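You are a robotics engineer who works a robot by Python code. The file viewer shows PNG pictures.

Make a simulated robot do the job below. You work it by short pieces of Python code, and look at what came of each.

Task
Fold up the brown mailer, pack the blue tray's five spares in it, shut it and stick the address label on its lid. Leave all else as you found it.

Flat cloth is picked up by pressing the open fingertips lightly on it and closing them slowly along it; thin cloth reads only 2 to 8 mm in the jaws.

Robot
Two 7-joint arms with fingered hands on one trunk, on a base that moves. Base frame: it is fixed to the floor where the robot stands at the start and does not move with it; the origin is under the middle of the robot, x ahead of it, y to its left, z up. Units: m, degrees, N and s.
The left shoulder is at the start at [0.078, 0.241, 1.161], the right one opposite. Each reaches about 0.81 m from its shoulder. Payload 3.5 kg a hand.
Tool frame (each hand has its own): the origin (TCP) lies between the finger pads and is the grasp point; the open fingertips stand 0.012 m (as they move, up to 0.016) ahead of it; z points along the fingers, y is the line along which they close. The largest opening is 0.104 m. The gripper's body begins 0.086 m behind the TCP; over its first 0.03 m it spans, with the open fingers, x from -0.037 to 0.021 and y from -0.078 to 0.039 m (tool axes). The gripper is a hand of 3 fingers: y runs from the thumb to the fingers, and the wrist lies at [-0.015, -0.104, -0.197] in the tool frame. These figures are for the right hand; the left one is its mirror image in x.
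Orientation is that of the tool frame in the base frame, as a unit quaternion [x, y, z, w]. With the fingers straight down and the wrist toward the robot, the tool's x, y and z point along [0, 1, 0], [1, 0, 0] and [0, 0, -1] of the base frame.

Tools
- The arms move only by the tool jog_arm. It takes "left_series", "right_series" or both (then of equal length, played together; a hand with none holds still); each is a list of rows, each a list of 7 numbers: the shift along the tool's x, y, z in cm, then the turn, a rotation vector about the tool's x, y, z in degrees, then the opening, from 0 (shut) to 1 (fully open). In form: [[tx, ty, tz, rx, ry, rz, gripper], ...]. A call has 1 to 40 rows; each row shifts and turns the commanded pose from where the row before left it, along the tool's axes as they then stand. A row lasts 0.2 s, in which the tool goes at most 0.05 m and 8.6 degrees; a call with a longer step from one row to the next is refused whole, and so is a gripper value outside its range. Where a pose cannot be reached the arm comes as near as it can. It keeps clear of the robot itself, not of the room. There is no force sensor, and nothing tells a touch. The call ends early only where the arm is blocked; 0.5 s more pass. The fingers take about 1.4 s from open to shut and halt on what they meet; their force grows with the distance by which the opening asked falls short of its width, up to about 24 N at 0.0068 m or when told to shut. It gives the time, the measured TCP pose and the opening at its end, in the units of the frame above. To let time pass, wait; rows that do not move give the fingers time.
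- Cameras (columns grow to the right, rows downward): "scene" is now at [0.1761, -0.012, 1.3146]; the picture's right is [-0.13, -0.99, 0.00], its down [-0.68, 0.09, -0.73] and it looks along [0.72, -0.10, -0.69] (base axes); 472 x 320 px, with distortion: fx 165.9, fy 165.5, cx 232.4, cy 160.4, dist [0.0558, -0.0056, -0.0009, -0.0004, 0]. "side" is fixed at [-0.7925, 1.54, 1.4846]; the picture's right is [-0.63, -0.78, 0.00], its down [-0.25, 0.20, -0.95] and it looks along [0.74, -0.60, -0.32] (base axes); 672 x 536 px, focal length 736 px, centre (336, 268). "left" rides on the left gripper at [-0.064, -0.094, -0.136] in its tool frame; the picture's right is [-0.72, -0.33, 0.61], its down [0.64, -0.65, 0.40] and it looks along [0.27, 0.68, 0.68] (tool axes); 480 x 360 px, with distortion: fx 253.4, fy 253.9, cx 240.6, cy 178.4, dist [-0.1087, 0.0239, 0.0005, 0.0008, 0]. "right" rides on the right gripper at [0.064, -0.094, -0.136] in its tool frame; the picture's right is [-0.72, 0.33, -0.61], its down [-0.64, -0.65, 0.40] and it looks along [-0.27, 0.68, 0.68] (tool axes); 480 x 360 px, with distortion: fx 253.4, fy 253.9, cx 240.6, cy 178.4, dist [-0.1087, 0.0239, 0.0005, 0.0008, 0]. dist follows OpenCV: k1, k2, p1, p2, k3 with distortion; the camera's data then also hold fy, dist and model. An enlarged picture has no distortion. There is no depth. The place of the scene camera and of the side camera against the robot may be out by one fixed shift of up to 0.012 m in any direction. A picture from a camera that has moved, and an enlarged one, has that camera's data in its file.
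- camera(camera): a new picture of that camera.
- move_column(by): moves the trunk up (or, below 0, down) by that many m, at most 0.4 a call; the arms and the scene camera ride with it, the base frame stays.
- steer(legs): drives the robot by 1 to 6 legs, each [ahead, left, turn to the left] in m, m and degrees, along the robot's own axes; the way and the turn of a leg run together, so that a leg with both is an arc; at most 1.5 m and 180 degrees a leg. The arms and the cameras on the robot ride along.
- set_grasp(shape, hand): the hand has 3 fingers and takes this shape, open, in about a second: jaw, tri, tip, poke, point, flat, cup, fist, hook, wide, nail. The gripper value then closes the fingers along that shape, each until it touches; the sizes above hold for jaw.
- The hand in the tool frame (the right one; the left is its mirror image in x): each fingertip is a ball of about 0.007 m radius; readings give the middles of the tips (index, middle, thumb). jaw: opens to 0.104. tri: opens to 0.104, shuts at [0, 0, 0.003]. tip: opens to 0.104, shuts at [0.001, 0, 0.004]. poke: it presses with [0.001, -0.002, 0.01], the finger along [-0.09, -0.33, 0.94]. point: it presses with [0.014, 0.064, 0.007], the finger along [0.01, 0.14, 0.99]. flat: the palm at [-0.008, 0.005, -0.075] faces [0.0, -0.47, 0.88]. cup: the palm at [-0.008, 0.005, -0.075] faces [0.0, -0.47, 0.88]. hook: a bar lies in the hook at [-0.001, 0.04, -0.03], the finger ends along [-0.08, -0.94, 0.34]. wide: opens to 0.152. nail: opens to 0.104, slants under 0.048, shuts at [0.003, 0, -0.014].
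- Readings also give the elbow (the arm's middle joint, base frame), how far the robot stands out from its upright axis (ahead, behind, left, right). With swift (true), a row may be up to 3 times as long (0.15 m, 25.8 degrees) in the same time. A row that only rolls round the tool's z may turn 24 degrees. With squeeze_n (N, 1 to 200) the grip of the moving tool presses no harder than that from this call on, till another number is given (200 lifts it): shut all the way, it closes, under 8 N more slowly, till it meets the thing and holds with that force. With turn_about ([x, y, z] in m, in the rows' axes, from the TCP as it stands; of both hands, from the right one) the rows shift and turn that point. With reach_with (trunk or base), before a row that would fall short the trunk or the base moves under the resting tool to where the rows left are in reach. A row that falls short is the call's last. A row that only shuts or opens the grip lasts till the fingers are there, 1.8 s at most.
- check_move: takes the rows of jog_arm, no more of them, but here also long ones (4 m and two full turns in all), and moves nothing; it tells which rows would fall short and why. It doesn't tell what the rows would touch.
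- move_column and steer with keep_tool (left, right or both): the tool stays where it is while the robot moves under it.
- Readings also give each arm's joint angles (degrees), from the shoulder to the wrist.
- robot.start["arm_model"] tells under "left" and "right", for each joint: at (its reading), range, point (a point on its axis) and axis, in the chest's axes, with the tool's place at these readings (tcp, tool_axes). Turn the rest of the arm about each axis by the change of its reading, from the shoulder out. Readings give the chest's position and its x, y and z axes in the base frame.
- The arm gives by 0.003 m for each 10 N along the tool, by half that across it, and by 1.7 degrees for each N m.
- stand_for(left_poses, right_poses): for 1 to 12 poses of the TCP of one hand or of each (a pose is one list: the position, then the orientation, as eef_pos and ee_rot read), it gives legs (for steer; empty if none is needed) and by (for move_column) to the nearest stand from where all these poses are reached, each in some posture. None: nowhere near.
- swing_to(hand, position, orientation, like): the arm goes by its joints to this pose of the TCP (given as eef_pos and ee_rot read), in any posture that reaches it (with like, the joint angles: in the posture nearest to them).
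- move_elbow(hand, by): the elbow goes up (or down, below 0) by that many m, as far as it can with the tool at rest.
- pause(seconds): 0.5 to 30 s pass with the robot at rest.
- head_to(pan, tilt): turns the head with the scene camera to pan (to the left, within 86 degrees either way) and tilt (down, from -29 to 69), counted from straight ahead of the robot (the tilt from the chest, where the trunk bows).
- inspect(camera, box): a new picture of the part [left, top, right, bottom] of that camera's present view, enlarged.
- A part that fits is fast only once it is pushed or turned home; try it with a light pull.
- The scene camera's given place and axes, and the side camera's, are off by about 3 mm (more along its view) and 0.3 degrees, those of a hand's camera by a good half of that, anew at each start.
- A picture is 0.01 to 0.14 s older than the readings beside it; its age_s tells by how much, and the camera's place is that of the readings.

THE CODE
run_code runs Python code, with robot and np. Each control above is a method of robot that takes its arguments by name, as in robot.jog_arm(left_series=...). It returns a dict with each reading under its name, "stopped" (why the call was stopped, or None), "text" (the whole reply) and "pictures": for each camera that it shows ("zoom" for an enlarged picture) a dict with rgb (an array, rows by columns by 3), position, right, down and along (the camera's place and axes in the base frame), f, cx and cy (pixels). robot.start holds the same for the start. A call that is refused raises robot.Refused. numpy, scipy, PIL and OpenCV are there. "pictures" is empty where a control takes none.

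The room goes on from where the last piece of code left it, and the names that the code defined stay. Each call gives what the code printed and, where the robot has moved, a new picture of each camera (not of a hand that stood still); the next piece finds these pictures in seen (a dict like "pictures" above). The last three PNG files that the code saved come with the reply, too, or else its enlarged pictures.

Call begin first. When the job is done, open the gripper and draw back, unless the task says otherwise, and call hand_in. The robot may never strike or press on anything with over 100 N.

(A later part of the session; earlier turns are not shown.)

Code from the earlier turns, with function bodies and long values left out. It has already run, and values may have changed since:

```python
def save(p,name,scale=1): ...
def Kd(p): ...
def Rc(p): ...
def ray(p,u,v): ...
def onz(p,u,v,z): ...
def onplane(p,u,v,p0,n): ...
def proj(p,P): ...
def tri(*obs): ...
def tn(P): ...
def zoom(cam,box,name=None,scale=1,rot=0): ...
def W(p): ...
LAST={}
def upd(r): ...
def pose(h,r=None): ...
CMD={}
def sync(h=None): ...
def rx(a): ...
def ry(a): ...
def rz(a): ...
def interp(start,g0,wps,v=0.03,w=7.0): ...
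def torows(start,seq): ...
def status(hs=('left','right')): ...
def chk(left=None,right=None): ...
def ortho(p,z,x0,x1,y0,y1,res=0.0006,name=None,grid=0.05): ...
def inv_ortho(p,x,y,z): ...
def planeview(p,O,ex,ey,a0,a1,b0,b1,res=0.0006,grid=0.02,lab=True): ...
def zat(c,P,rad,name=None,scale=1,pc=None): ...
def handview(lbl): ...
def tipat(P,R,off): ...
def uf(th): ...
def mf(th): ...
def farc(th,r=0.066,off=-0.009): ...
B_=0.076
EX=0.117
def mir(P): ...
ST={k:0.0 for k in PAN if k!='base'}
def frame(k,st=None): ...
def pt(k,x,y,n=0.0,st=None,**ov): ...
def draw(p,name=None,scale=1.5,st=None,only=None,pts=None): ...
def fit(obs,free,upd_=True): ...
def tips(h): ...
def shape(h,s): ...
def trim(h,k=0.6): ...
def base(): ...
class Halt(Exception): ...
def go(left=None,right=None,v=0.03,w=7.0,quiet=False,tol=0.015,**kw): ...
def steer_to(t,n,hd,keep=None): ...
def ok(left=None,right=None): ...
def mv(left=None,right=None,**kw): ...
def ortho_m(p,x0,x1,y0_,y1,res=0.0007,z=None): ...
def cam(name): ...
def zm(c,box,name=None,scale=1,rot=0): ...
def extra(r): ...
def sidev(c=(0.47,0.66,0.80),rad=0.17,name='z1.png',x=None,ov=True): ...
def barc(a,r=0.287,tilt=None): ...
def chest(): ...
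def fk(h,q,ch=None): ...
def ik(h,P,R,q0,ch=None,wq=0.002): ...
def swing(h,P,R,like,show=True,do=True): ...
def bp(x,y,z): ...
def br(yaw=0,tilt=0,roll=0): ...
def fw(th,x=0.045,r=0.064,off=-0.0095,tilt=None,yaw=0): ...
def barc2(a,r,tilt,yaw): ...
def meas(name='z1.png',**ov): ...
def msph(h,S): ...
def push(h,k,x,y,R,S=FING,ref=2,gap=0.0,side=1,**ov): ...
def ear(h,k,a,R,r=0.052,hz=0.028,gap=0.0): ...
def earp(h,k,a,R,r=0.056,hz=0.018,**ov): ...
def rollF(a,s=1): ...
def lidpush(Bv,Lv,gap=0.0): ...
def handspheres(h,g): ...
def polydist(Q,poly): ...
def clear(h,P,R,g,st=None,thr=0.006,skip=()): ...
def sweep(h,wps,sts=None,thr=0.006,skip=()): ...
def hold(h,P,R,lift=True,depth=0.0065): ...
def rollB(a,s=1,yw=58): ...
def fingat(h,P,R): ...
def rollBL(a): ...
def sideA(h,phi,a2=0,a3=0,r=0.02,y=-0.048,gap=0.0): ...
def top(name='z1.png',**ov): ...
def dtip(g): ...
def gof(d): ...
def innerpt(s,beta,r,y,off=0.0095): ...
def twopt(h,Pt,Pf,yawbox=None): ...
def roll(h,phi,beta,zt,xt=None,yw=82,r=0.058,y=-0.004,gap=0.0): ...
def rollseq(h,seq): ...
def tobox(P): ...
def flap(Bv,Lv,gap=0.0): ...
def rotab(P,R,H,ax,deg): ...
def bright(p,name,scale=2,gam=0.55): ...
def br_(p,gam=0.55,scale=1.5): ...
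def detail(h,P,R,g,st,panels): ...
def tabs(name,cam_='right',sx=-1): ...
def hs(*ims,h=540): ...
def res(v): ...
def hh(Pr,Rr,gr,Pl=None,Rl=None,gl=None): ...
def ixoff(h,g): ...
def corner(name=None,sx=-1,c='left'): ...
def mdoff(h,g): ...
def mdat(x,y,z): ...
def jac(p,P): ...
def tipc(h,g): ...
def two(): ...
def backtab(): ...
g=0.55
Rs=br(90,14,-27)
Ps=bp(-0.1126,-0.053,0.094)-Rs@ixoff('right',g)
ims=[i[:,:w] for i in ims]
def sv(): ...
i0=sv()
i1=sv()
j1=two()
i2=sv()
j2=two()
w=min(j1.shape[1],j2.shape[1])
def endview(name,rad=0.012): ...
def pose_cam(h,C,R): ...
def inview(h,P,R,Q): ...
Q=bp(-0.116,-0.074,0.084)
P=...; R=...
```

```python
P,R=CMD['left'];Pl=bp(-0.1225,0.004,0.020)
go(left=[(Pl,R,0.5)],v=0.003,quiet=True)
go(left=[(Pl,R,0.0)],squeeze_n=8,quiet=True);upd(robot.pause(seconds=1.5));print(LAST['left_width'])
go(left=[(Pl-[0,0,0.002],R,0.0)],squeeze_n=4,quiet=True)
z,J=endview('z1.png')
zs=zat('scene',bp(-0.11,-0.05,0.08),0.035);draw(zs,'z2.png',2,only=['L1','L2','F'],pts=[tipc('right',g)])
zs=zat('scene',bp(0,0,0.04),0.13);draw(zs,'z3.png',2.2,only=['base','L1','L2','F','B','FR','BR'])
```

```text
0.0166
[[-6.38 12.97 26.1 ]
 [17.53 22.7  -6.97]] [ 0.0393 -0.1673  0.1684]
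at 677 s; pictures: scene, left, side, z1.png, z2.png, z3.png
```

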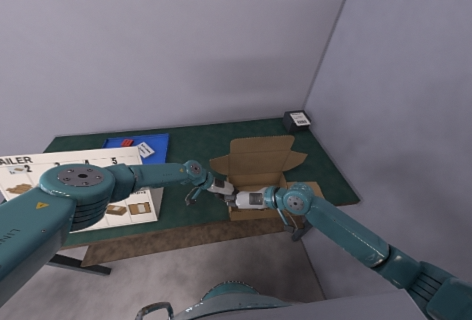

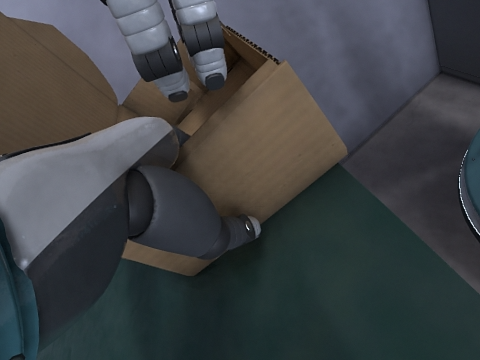

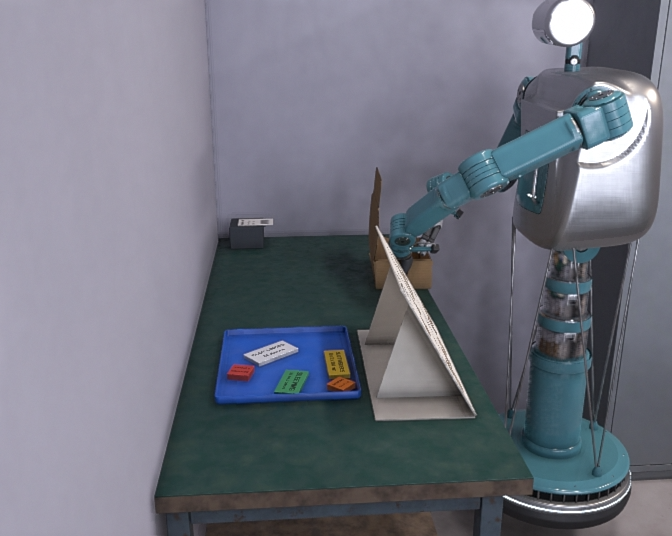

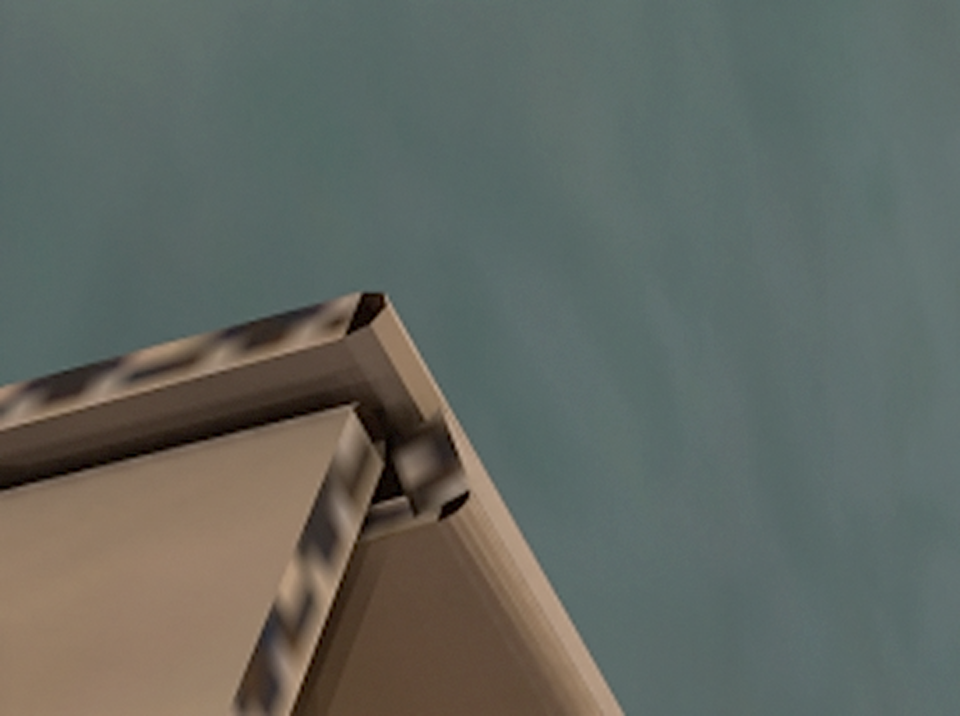

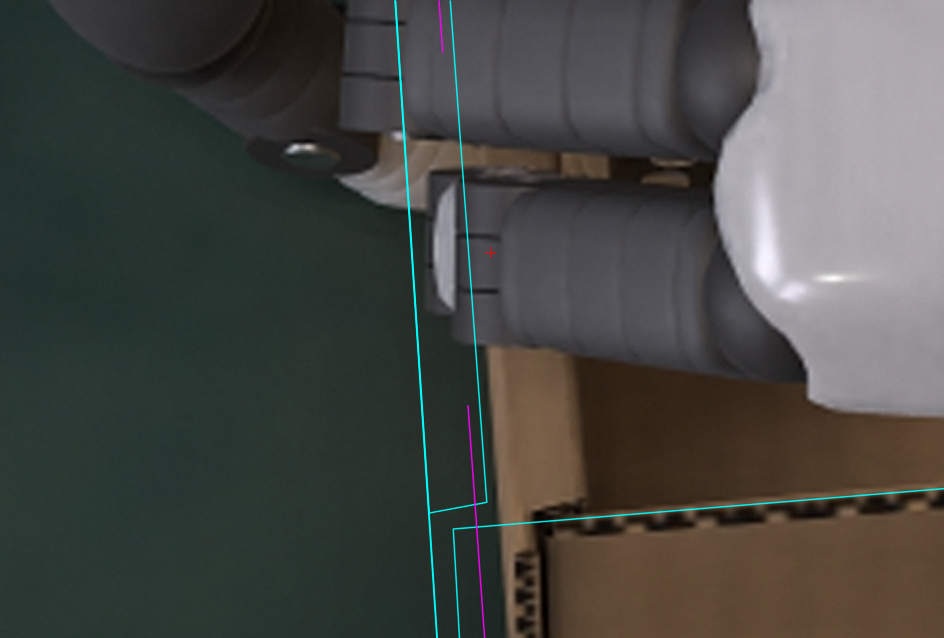

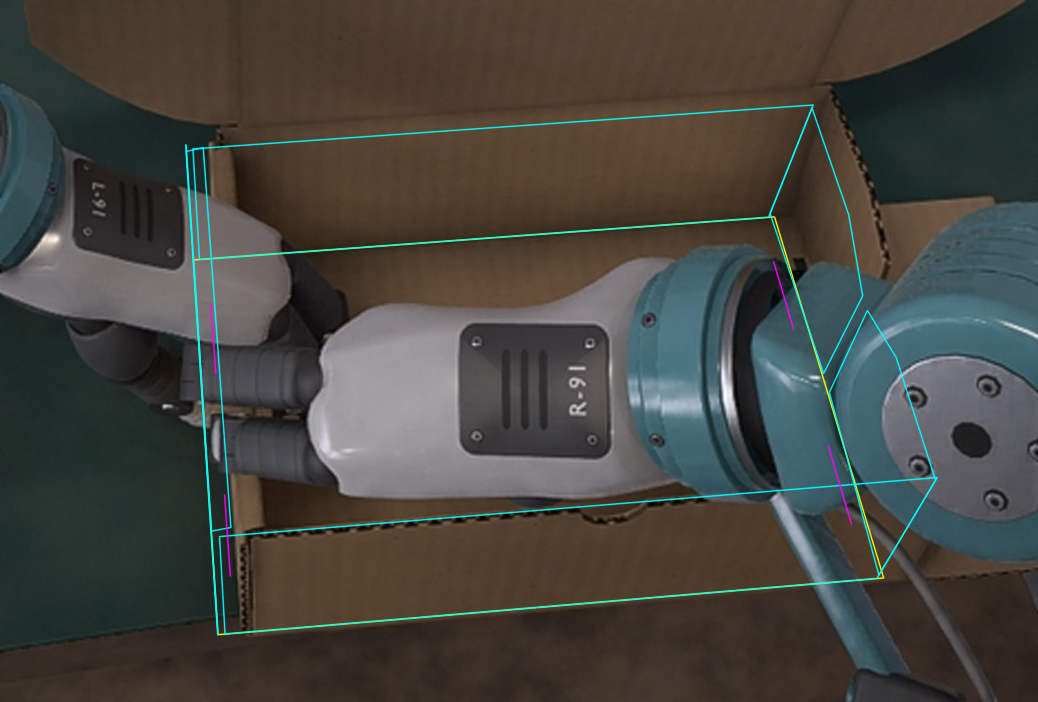

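```python
ST.update(x=ST['x']+0.0092,y=ST['y']+0.0005,B=85,L2=67,L3=113)
P,R=CMD['right'];go(right=[(P+[0.009,-0.004,0.012],R)],v=0.005,quiet=True)
seqb=[(90,165,0.032,0.131,88,0),(90,150,0.038,0.131,87,0),(90,135,0.045,0.131,86,0),(90,125,0.049,0.131,85,0)]
wps=rollseq('left',seqb)
print([hh(*pose('right'),0.55,w_[0],w_[1],w_[2]) for w_ in wps])
go(left=[(bp(-0.1165,0.004,0.022),CMD['left'][1],0.3)],squeeze_n=20,quiet=True);upd(robot.pause(seconds=0.6))
go(left=wps,v=0.004,w=3)
z,J=endview('z1.png')
z=zat('right',bp(-0.1,-0.05,0.06),0.06);draw(z,'z2.png',2,only=['L1','L2','L3','F'],st=dict(ST,L2=47,L3=78))
```

```text
[(6.6, 'md0', 'palm'), (6.7, 'md1', 'palm'), (8.1, 'md1', 'palm'), (8.9, 'md1', 'palm')]
left pos [0.4152 0.4853 0.8173] err mm [-0.6  1.  -0.2] rot err [ 0.1 -0.1 -0.1] w 0.0571 elbow [0.092 0.369 1.158] q [75.1, 8.0, -117.7, 64.7, -37.5, 20.5, 105.0]
[[-7.27 13.56 25.71]
 [18.2  22.16 -6.67]] [ 0.0395 -0.1721  0.1798]
at 683 s; pictures: scene, right, left, side, z1.png, z2.png
```

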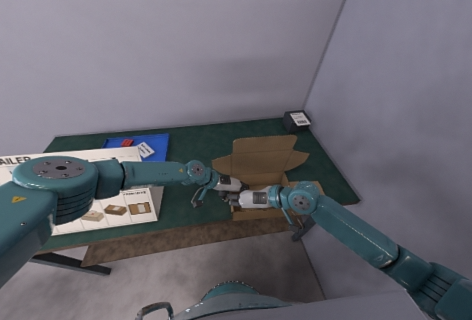

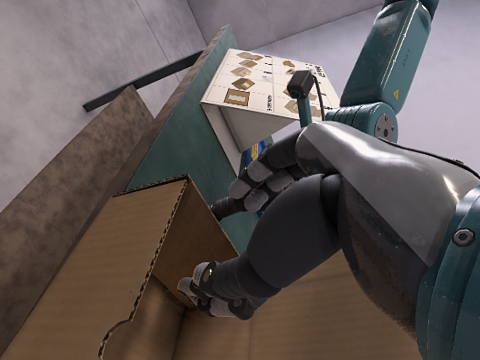

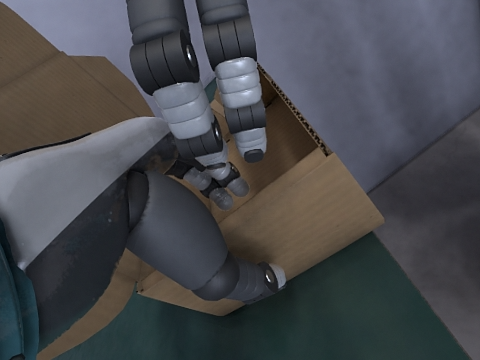

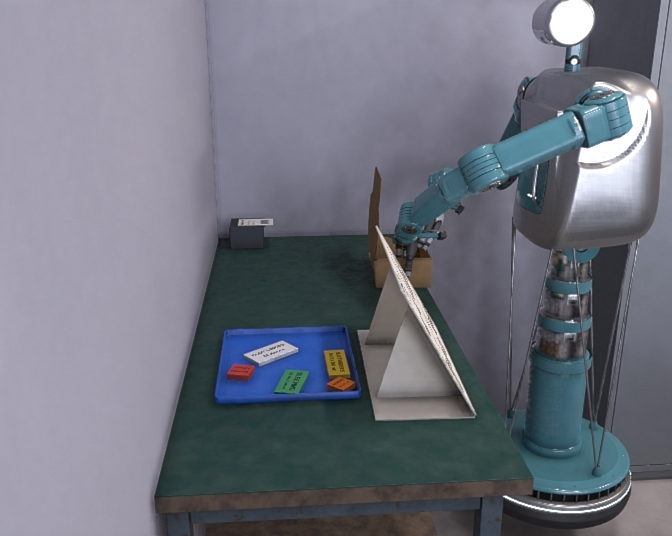

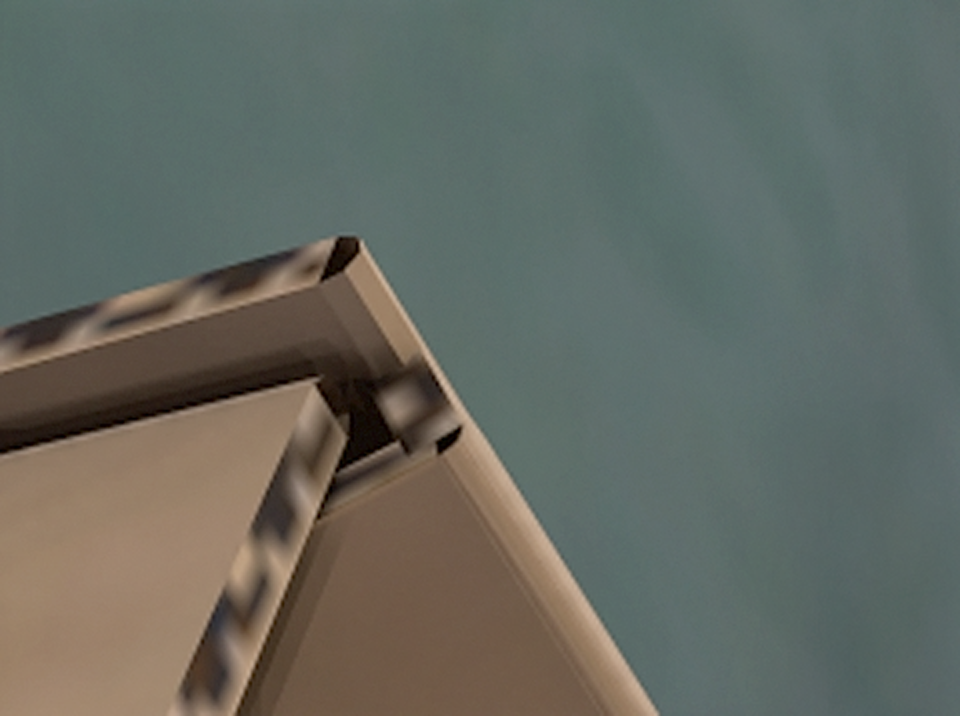

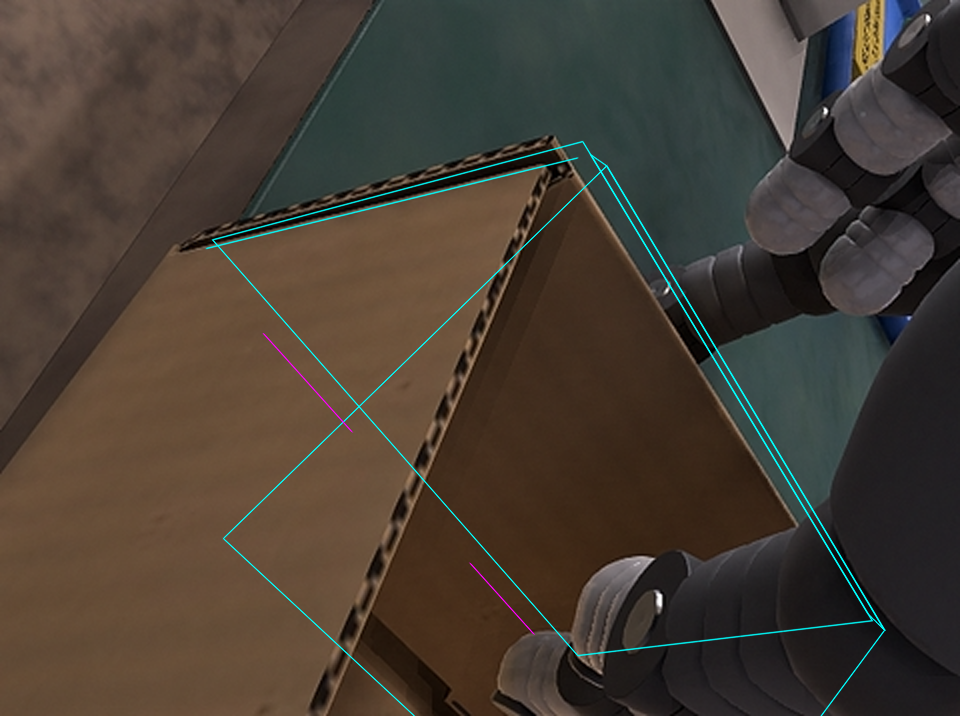

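```python
P,R=CMD['right']
wps=[(P+[0.03,-0.005,0.01],R),(bp(0.05,-0.03,0.16),R),(bp(0.125,0.0,0.125),br(85,0,-17),0.4)]
ST.update(L2=59,L3=95);sweep('right',wps,thr=0.008);mv(right=wps,quiet=True)
zs=zat('scene',bp(0,0,0.04),0.13);draw(zs,'z1.png',2.2,only=['base','L1','L2','L3','F','B','FR','BR'])
z2=zat('right',bp(-0.09,0.0,0.03),0.08);zz=dict(z2,rgb=br_(z2,0.6,1));draw(zz,'z2.png',2,only=['base','L3'])
```

```text
sweep right {}
at 685 s; pictures: scene, right, side, z1.png, z2.png
```

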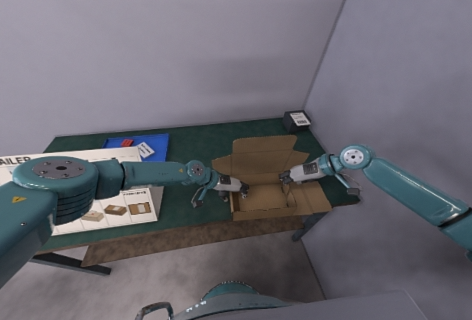

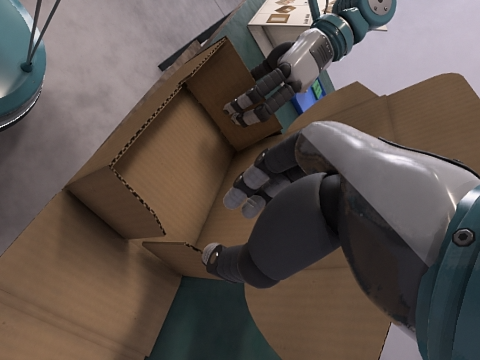

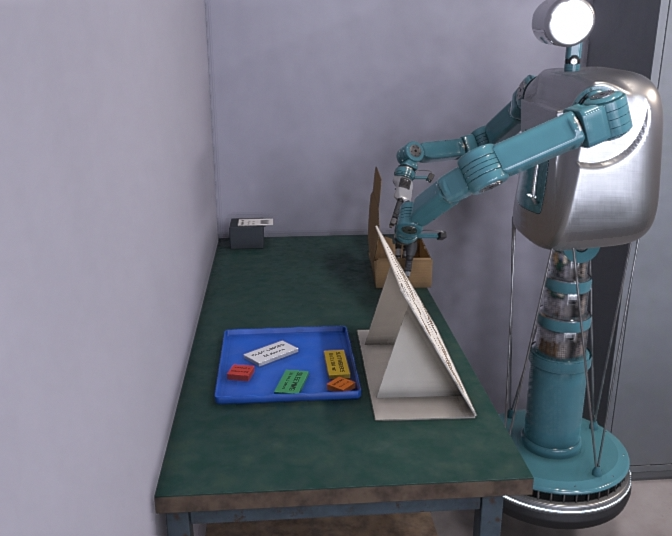

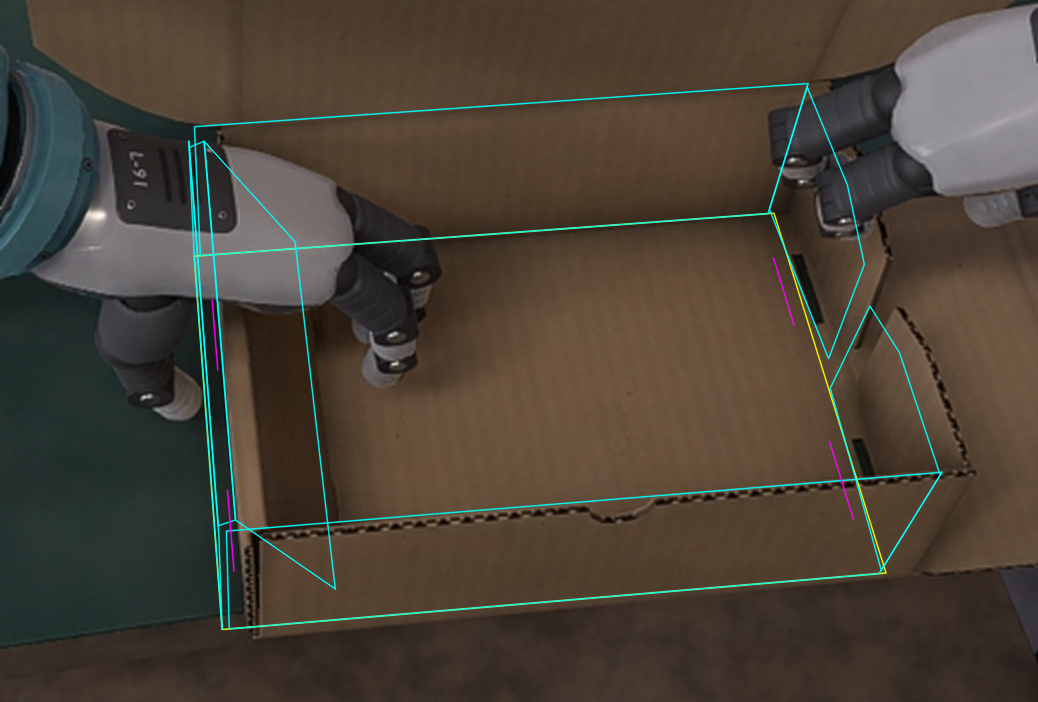

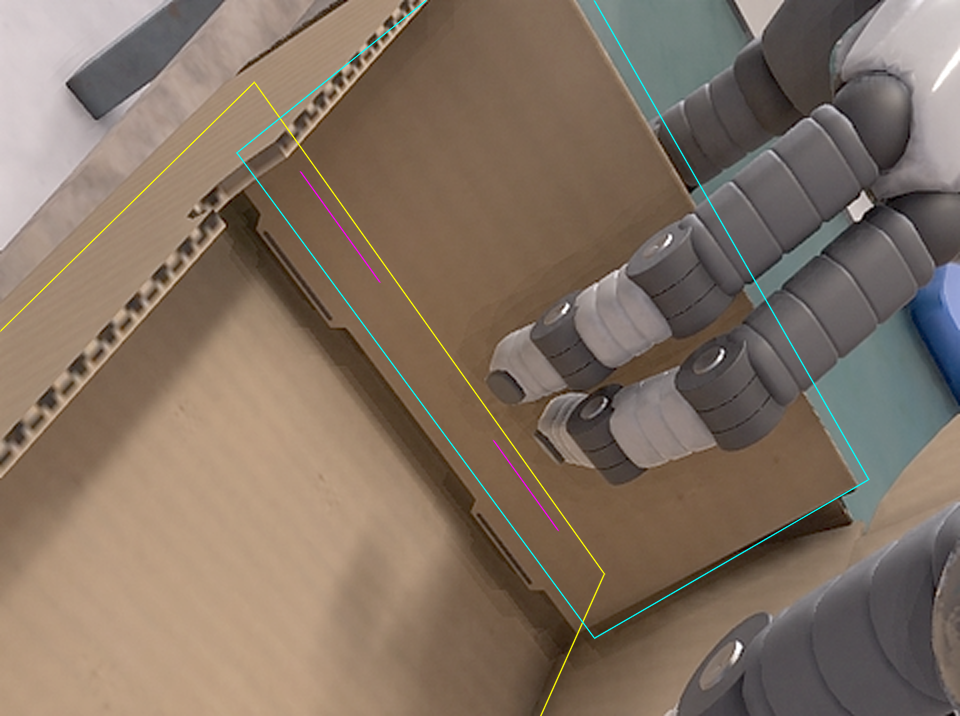

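```python
ST.update(x=ST['x']+0.0092,y=ST['y']-0.0015,L2=60,L3=99)
P,R=CMD['right'];go(right=[(P+[0.0,-0.02,0.03],R)],quiet=True)
Rl=br(-90,3)
go(left=[(bp(-0.112,0.004,0.035),Rl,0.62),(bp(-0.121,0.004,0.021),Rl,0.62)],v=0.005,w=3,quiet=True)
go(left=[(bp(-0.125,0.004,0.021),Rl,0.0)],squeeze_n=10,quiet=True);upd(robot.pause(seconds=1.5));print(LAST['left_width'])
P,R=CMD['left'];mv(left=[(P+[-0.05,0.006,-0.001],R)],v=0.005)
P,R=CMD['left'];go(left=[(P+[0,0,-0.001],R,0.0)],squeeze_n=4,quiet=True);upd(robot.pause(seconds=0.5))
ST.update(x=ST['x']-0.05,y=ST['y']+0.006,L2=67,L3=113)
zs=zat('scene',bp(0,0,0.04),0.13);draw(zs,'z1.png',2.2,only=['base','L1','L2','F','B','FR','BR'])
```

```text
0.0186
left pos [0.3475 0.5024 0.7787] err mm [ 0.3 -0.3 -0.8] rot err [ 0.  -0.3 -0.2] w 0.0114 elbow [0.079 0.363 1.142] q [71.5, 9.7, -116.7, 53.7, -38.0, 32.7, 95.1]
at 694 s; pictures: scene, right, left, side, z1.png
```

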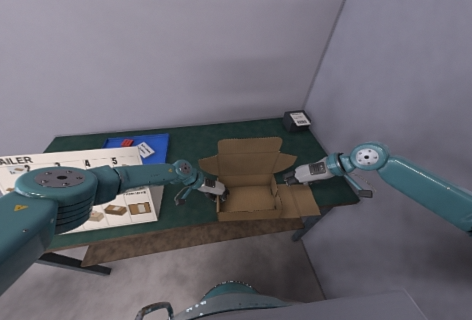

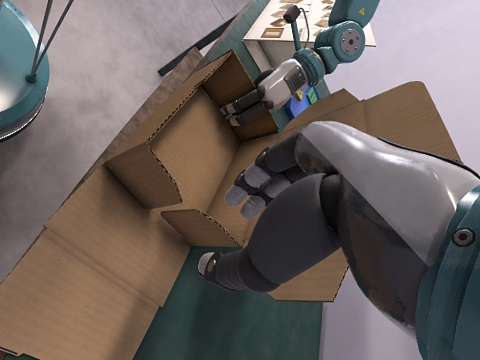

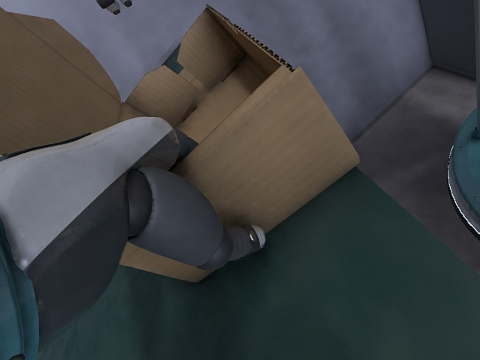

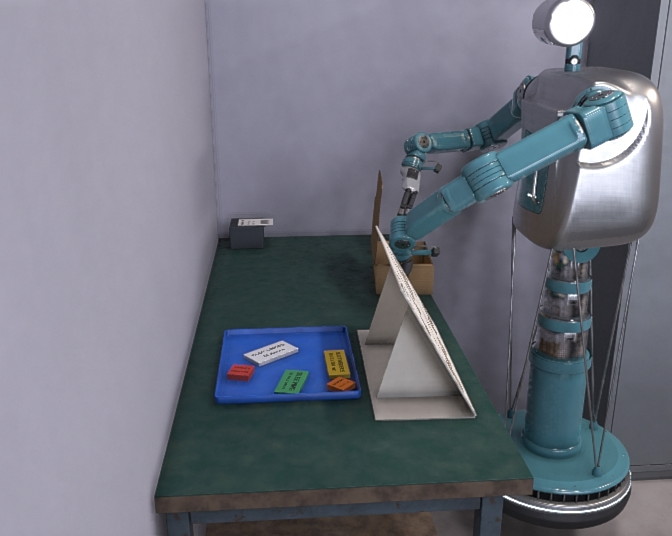

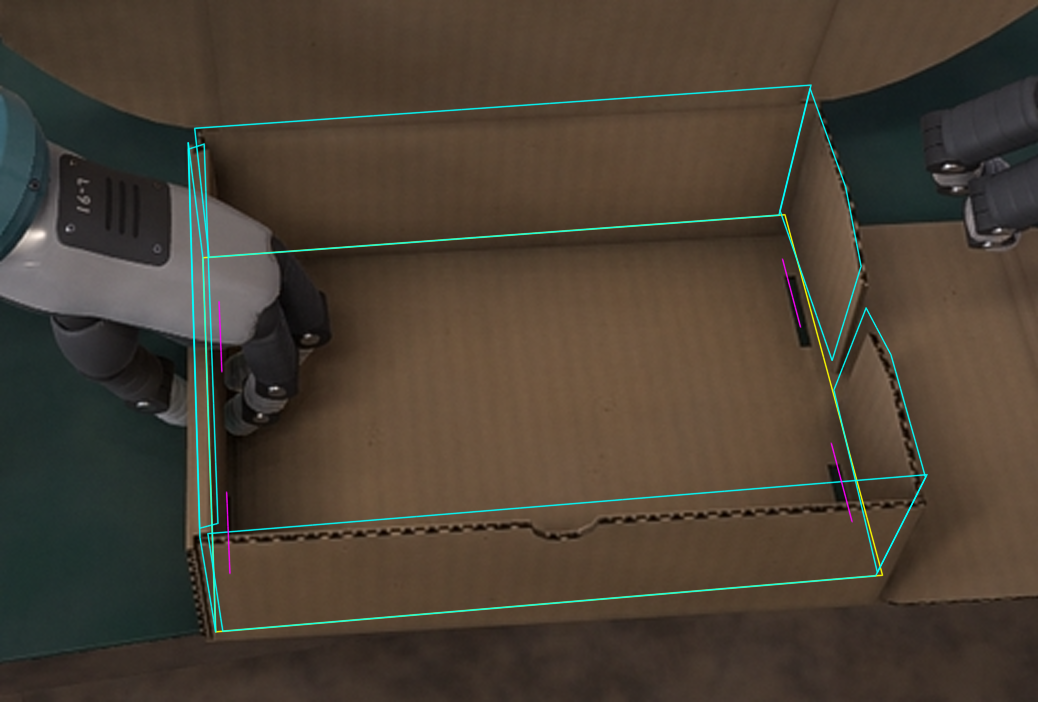

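```python
obs=[(zs,2.2,791,277,'base',0.1137,0.0555),(zs,2.2,805,347,'base',0.1137,0.0245),(zs,2.2,833,465,'base',0.1137,-0.0245),(zs,2.2,201,541,'F',-0.117,-0.157),(zs,2.2,922,503,'F',0.117,-0.157),(zs,2.2,884,602,'base',0.1195,-0.076),(zs,2.2,208,638,'base',-0.1195,-0.076),(zs,2.2,203,129,'B',-0.117,0.157),(zs,2.2,815,101,'B',0.117,0.157)]
fit(obs,['x','y','yaw','F','B'])
ST.update(x=ST['x']-0.001,BR=88,FR=90)
R=br(86,0,-17);Pe=pt('BR',EX+0.044,B_+0.052)
wps=[(Pe-R[:,2]*0.06,R,0.4),(Pe,R,0.4,0.012)]
sweep('right',wps,thr=0.008);mv(right=wps)
go(right=[(Pe,R,0.0)],squeeze_n=15);upd(robot.pause(seconds=0.5))
H0=bp(0,B_,0.002);ax=rz(ST['yaw'])@np.array([1.,0,0]);d=91-ST['B']
wps=[rotab(Pe,R,H0,ax,a) for a in (d/2,d)]
wps[-1]=(wps[-1][0]-[0,0,0.002],wps[-1][1])
go(right=wps,v=0.002)
ST['B']=90.5
zs=zat('scene',bp(0,0,0.04),0.13);draw(zs,'z1.png',2.2,only=['base','L1','L2','F','B','FR','BR'])
z2=zat('right',bp(-0.116,0.065,0.08),0.02);save(br_(z2,0.65,2),'z2.png')
t1=tabs('z3.png')
```

```text
{'x': 0.4709, 'y': 0.4859, 'yaw': -4.8514, 'F': 90.9585, 'B': 83.5293} res mm [-0.5  0.4  0.3  0.2  0.1  0.2 -0.6  0.1  1.3 -0.4 -1.  -0.5 -0.1  0.2 -1.3 -0.1  1.8 -0.4]
sweep right {}
right pos [0.5904 0.515  0.8163] err mm [-0.8  1.1 -1.8] rot err [0.2 0.2 0.4] w 0.0414 elbow [0.774 0.194 1.056] q [24.9, 40.7, -33.3, 86.5, 74.3, -55.0, -75.9]
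right pos [0.5908 0.515  0.8161] err mm [-0.4  1.  -2. ] rot err [0.1 0.1 0.4] w 0.0001 elbow [0.774 0.194 1.056] q [24.9, 40.8, -33.3, 86.5, 74.3, -55.0, -75.8]
right pos [0.5904 0.5067 0.8103] err mm [-0.3 -0.2 -0.4] rot err [-0.   0.1  0. ] w 0.0001 elbow [0.779 0.167 1.053] q [18.1, 42.6, -31.8, 92.1, 70.6, -46.0, -77.3]
at 700 s; pictures: scene, right, side, z1.png, z2.png, z3.png
```

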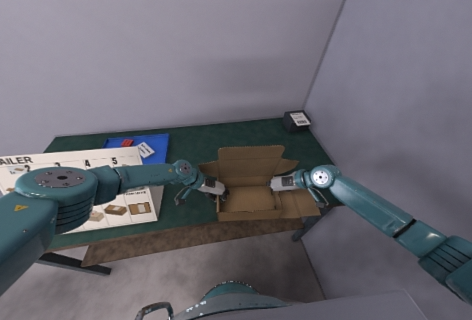

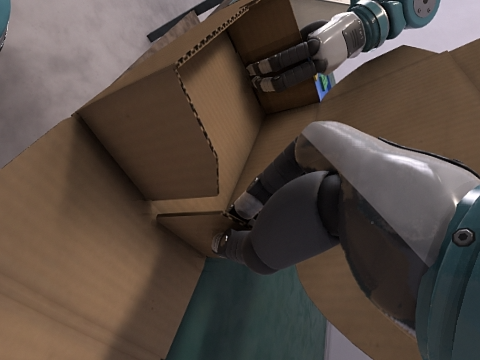

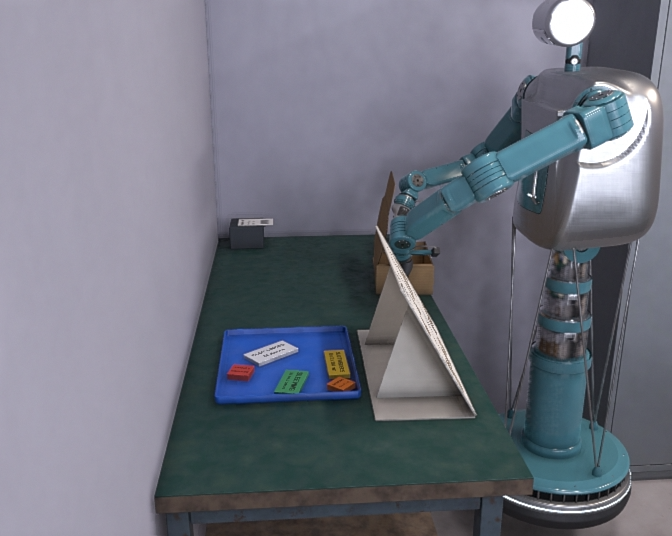

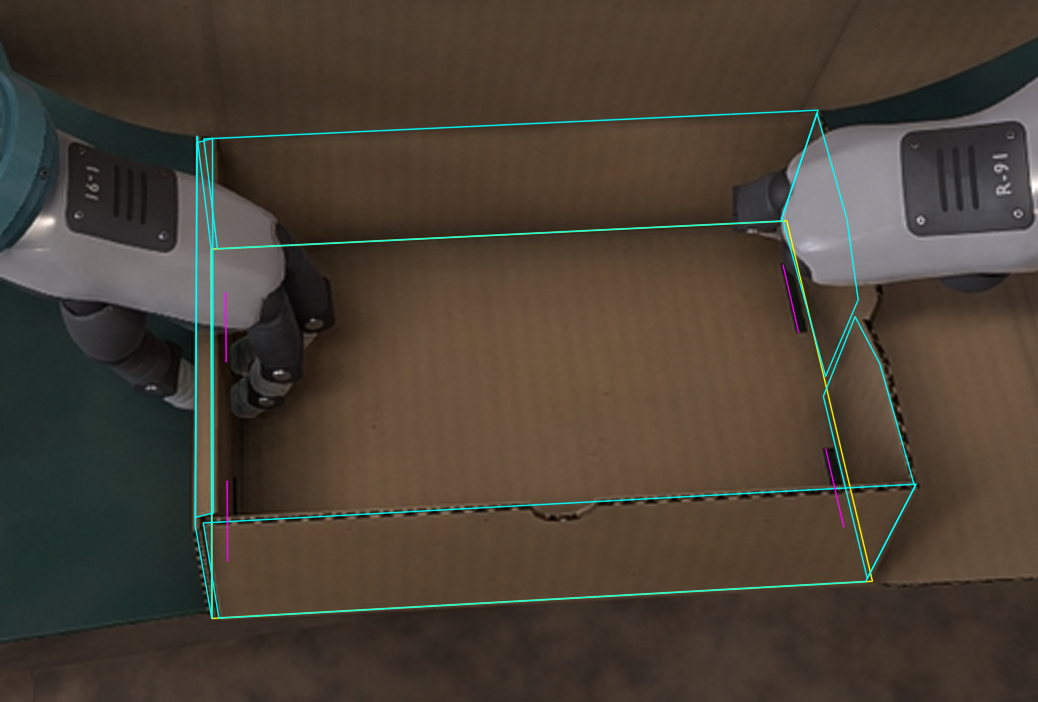

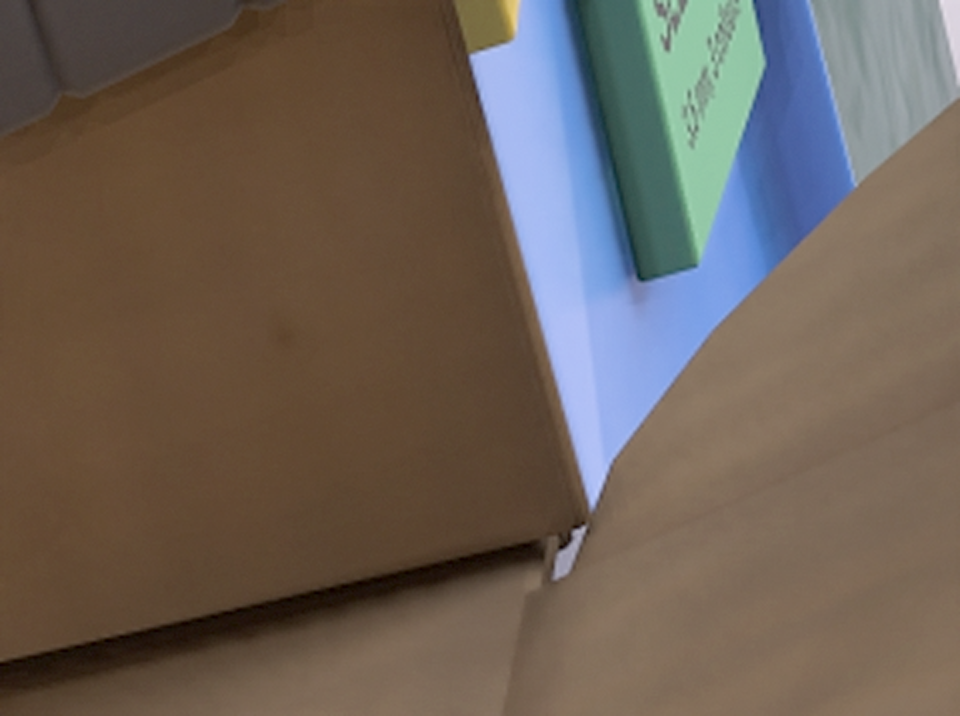

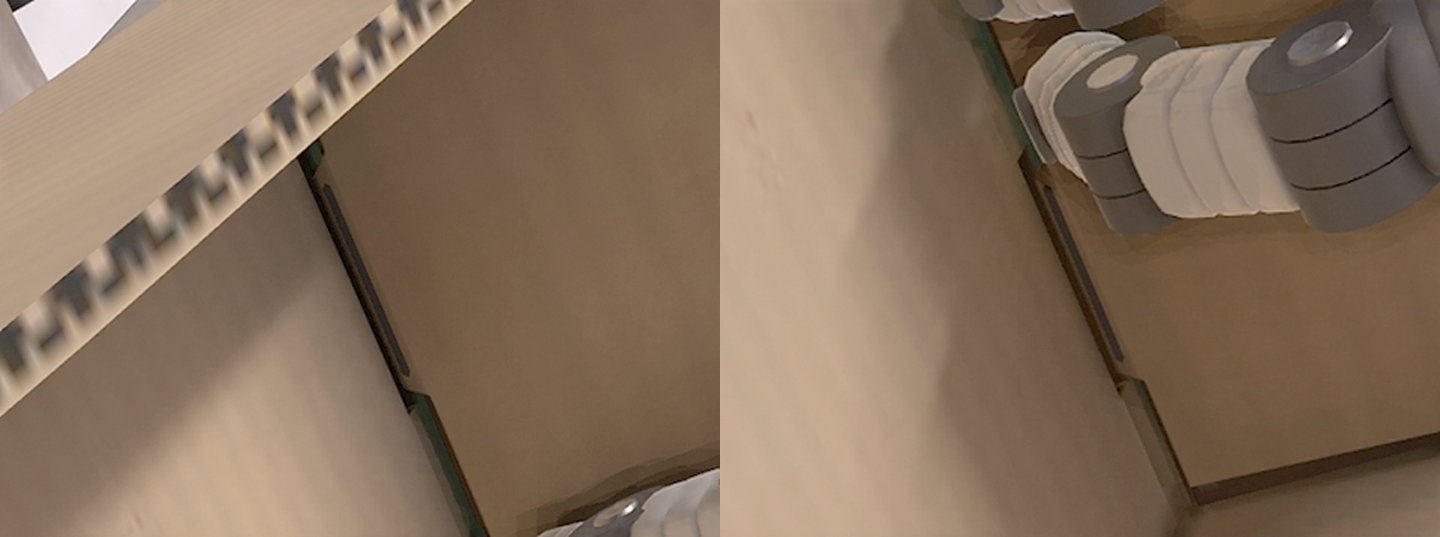

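```python
P,R=CMD['right'];go(right=[(P+[0,0,0.001],R),(None,None,0.35)],v=0.003,squeeze_n=200,quiet=True);upd(robot.pause(seconds=0.6))
P,R=CMD['right']
g=0.55;Rs=br(90,14,-25);Ps=bp(-0.1126,-0.053,0.094)-Rs@ixoff('right',g)
wps=[(P-R[:,2]*0.06,R,0.35),(bp(0.05,-0.04,0.15),Rs,g),(Ps+[0.03,0,0.022],Rs,g),(Ps+[0,0,0.007],Rs,g,0.01)]
print(hh(Ps,Rs,g));sweep('right',wps,thr=0.008);mv(right=wps);trim('right',0.6)
zs=zat('scene',bp(-0.11,-0.05,0.08),0.035);draw(zs,'z2.png',2,only=['L1','L2','F'],pts=[tipc('right',g)])
z,J=endview('z1.png')
```

```text
(14.4, 'md1', 'palm')
sweep right {'L2': (5.3, 'ix0', 30), 'L3': (5.3, 'ix0', 30)}
right pos [0.3881 0.4425 0.8568] err mm [-0.6 -1.3 -0.3] rot err [-0.   0.1  0.2] w 0.0557 elbow [0.711 0.149 1.   ] q [12.4, 27.2, -38.6, 109.6, 48.1, -44.7, -55.9]
[[-6.22 13.71 26.26]
 [17.84 22.86 -7.74]] [ 0.0371 -0.1645  0.1676]
at 706 s; pictures: scene, right, side, z2.png, z1.png
```

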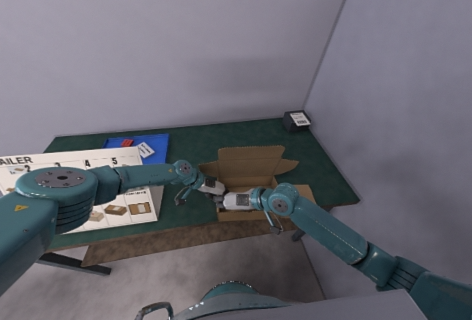

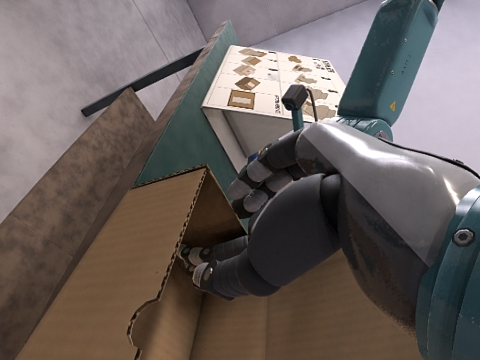

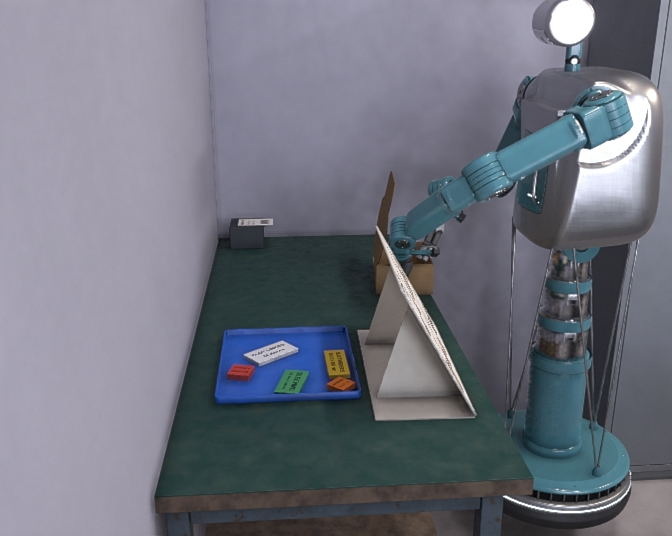

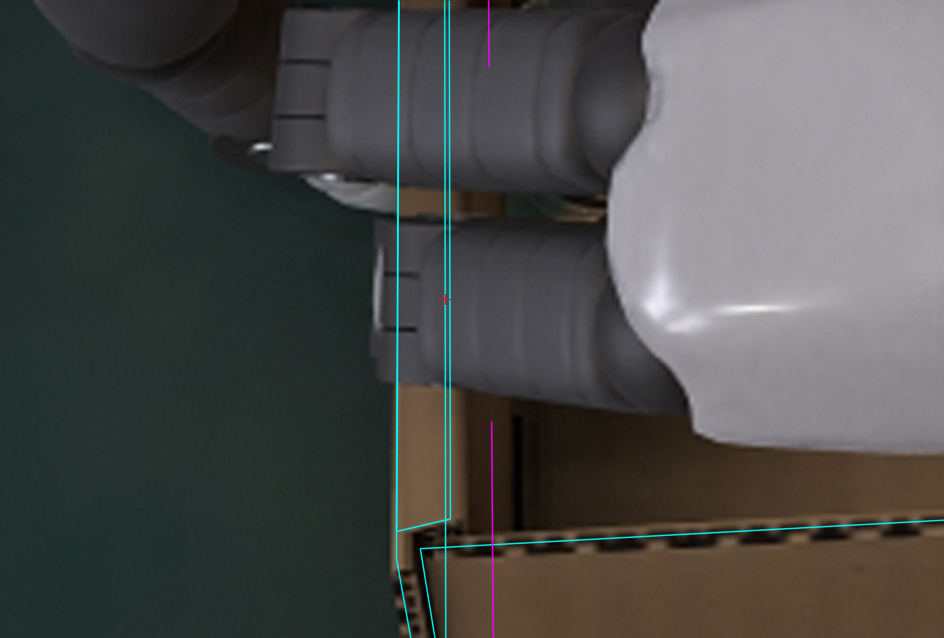

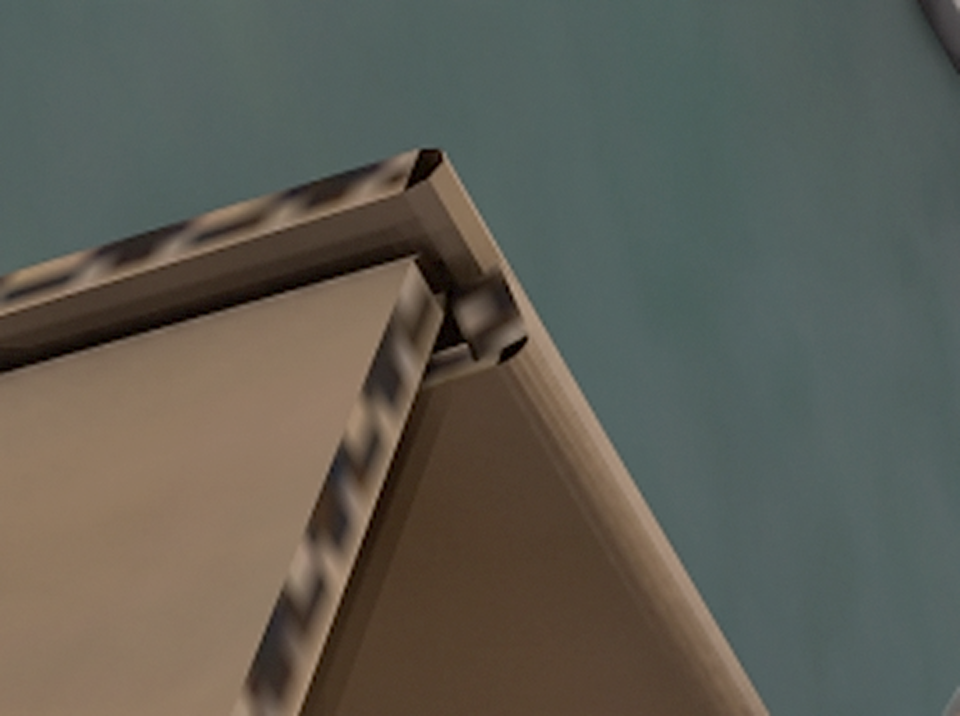

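```python
def ev():
    P0=bp(-0.117,-0.075,0.085);z=zat('right',P0,0.012);im=br_(z,0.65,2);return im[60:500,260:700]
go(right=[(Ps+[0.0005,0,0.002],Rs)],v=0.002,quiet=True)
ims=[];errs=[]
for dz in (0.007,0.006,0.003,0.003):
    P,R=CMD['right'];go(right=[(P+[0.22*dz,0,-dz],R)],v=0.001,tol=0.022);ims.append(ev())
    e=pose('right')[0][2]-CMD['right'][0][2];errs.append(e)
    if e>0.0135 or (len(errs)>1 and e<errs[-2]-0.002): break
save(hs(*ims,h=440),'z1.png');save(two(),'z2.png');print(np.round(errs,4),LAST['left_width'])
```

```text
right pos [0.3916 0.4427 0.8503] err mm [ 0.9 -1.1  5.2] rot err [0.3 0.6 0.2] w 0.058 elbow [0.711 0.147 1.001] q [12.3, 27.7, -39.1, 107.9, 50.2, -42.4, -58.1]
right pos [0.3901 0.443  0.8485] err mm [-2.  -0.9  9.4] rot err [0.5 1.6 0.3] w 0.0581 elbow [0.716 0.145 1.004] q [12.3, 28.1, -39.2, 107.2, 52.0, -41.0, -59.4]
right pos [0.3892 0.4444 0.8473] err mm [-3.5  0.6 11.2] rot err [0.5 1.9 0.3] w 0.0576 elbow [0.716 0.145 1.004] q [12.2, 28.2, -39.3, 107.0, 52.2, -40.5, -59.8]
right pos [0.3898 0.4445 0.847 ] err mm [-3.6  0.7 13.9] rot err [0.7 2.2 0.2] w 0.0582 elbow [0.713 0.147 1.001] q [12.1, 28.5, -39.3, 106.8, 53.2, -39.6, -60.4]
[0.0052 0.0094 0.0112 0.0139] 0.0106
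at 713 s; pictures: scene, right, side, z1.png, z2.png
```

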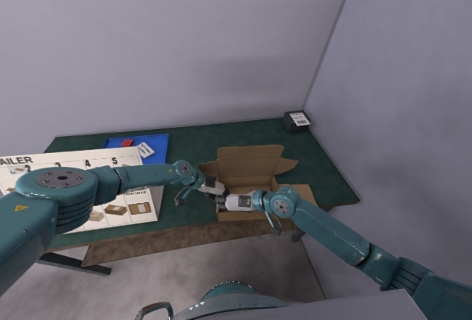

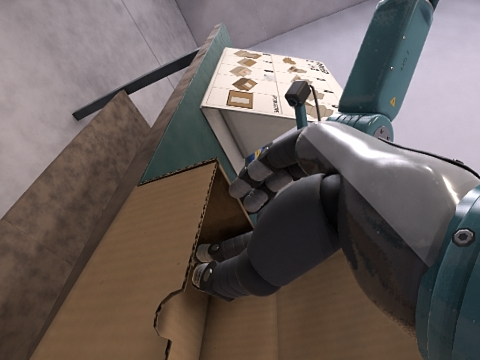

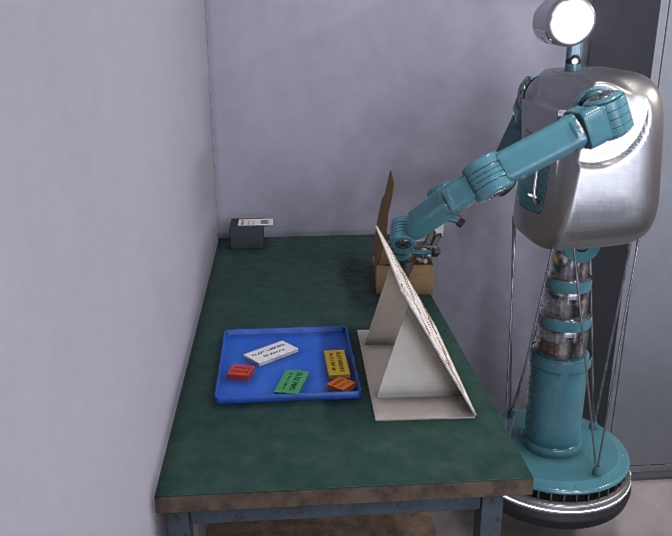

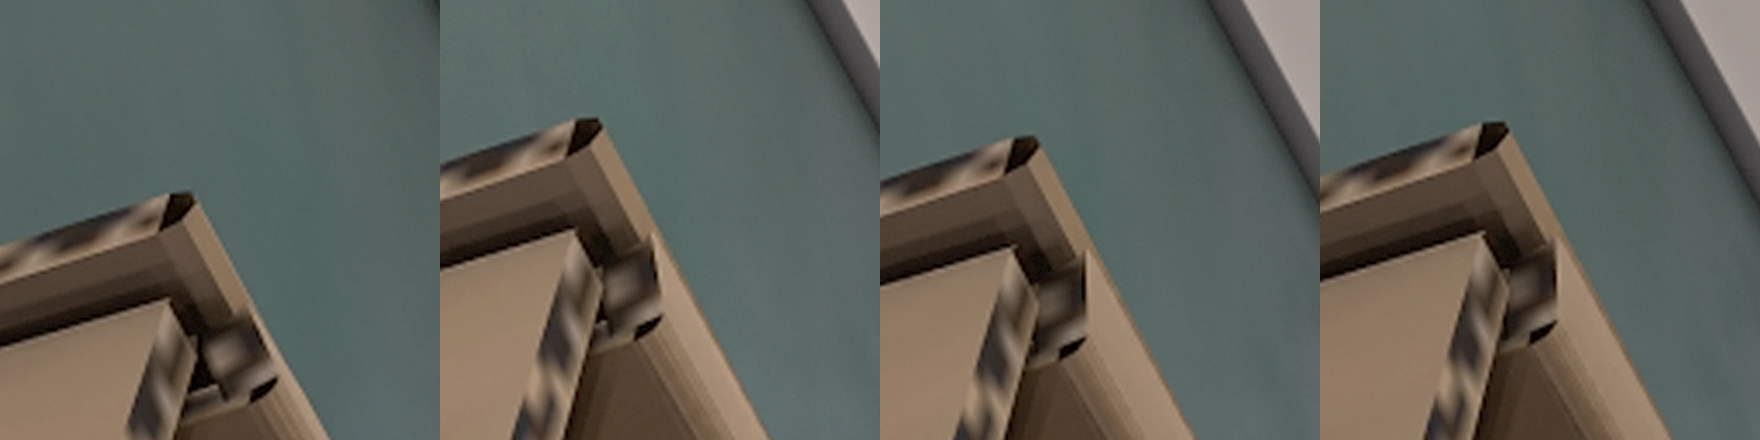

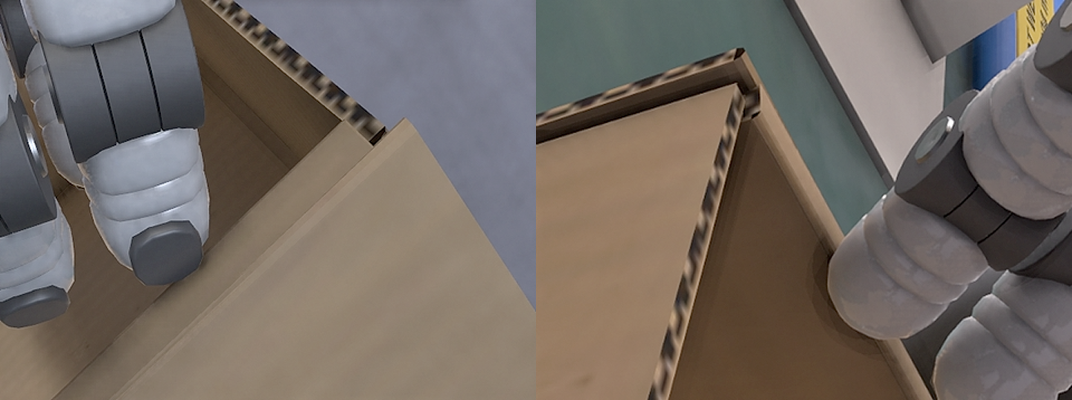

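```python
upd(robot.pause(seconds=4));ims=[ev()];sc=[sv()]
P,R=CMD['left'];go(left=[(P,R,0.6)],squeeze_n=20,quiet=True);upd(robot.pause(seconds=2.0))
ims.append(ev());sc.append(sv());status(['right'])
P,R=CMD['right'];go(right=[(P+[-0.004,0,0.028],R)],v=0.002,tol=0.022)
ims.append(ev());sc.append(sv())
save(hs(*ims,h=440),'z1.png');save(hs(*sc,h=380),'z2.png')
```

```text
right pos [0.3894 0.4449 0.8473] err mm [-4.   1.1 14.2] rot err [0.7 2.2 0. ] w 0.0574 elbow [0.713 0.147 1.001] q [12.1, 28.4, -39.3, 106.8, 53.0, -39.6, -60.3]
right pos [0.3894 0.4442 0.8614] err mm [0.  0.3 0.3] rot err [-0.1  0.2  0.2] w 0.0576 elbow [0.711 0.151 1.001] q [13.0, 27.7, -38.8, 110.2, 48.2, -45.1, -55.1]
at 724 s; pictures: scene, right, left, side, z1.png, z2.png
```

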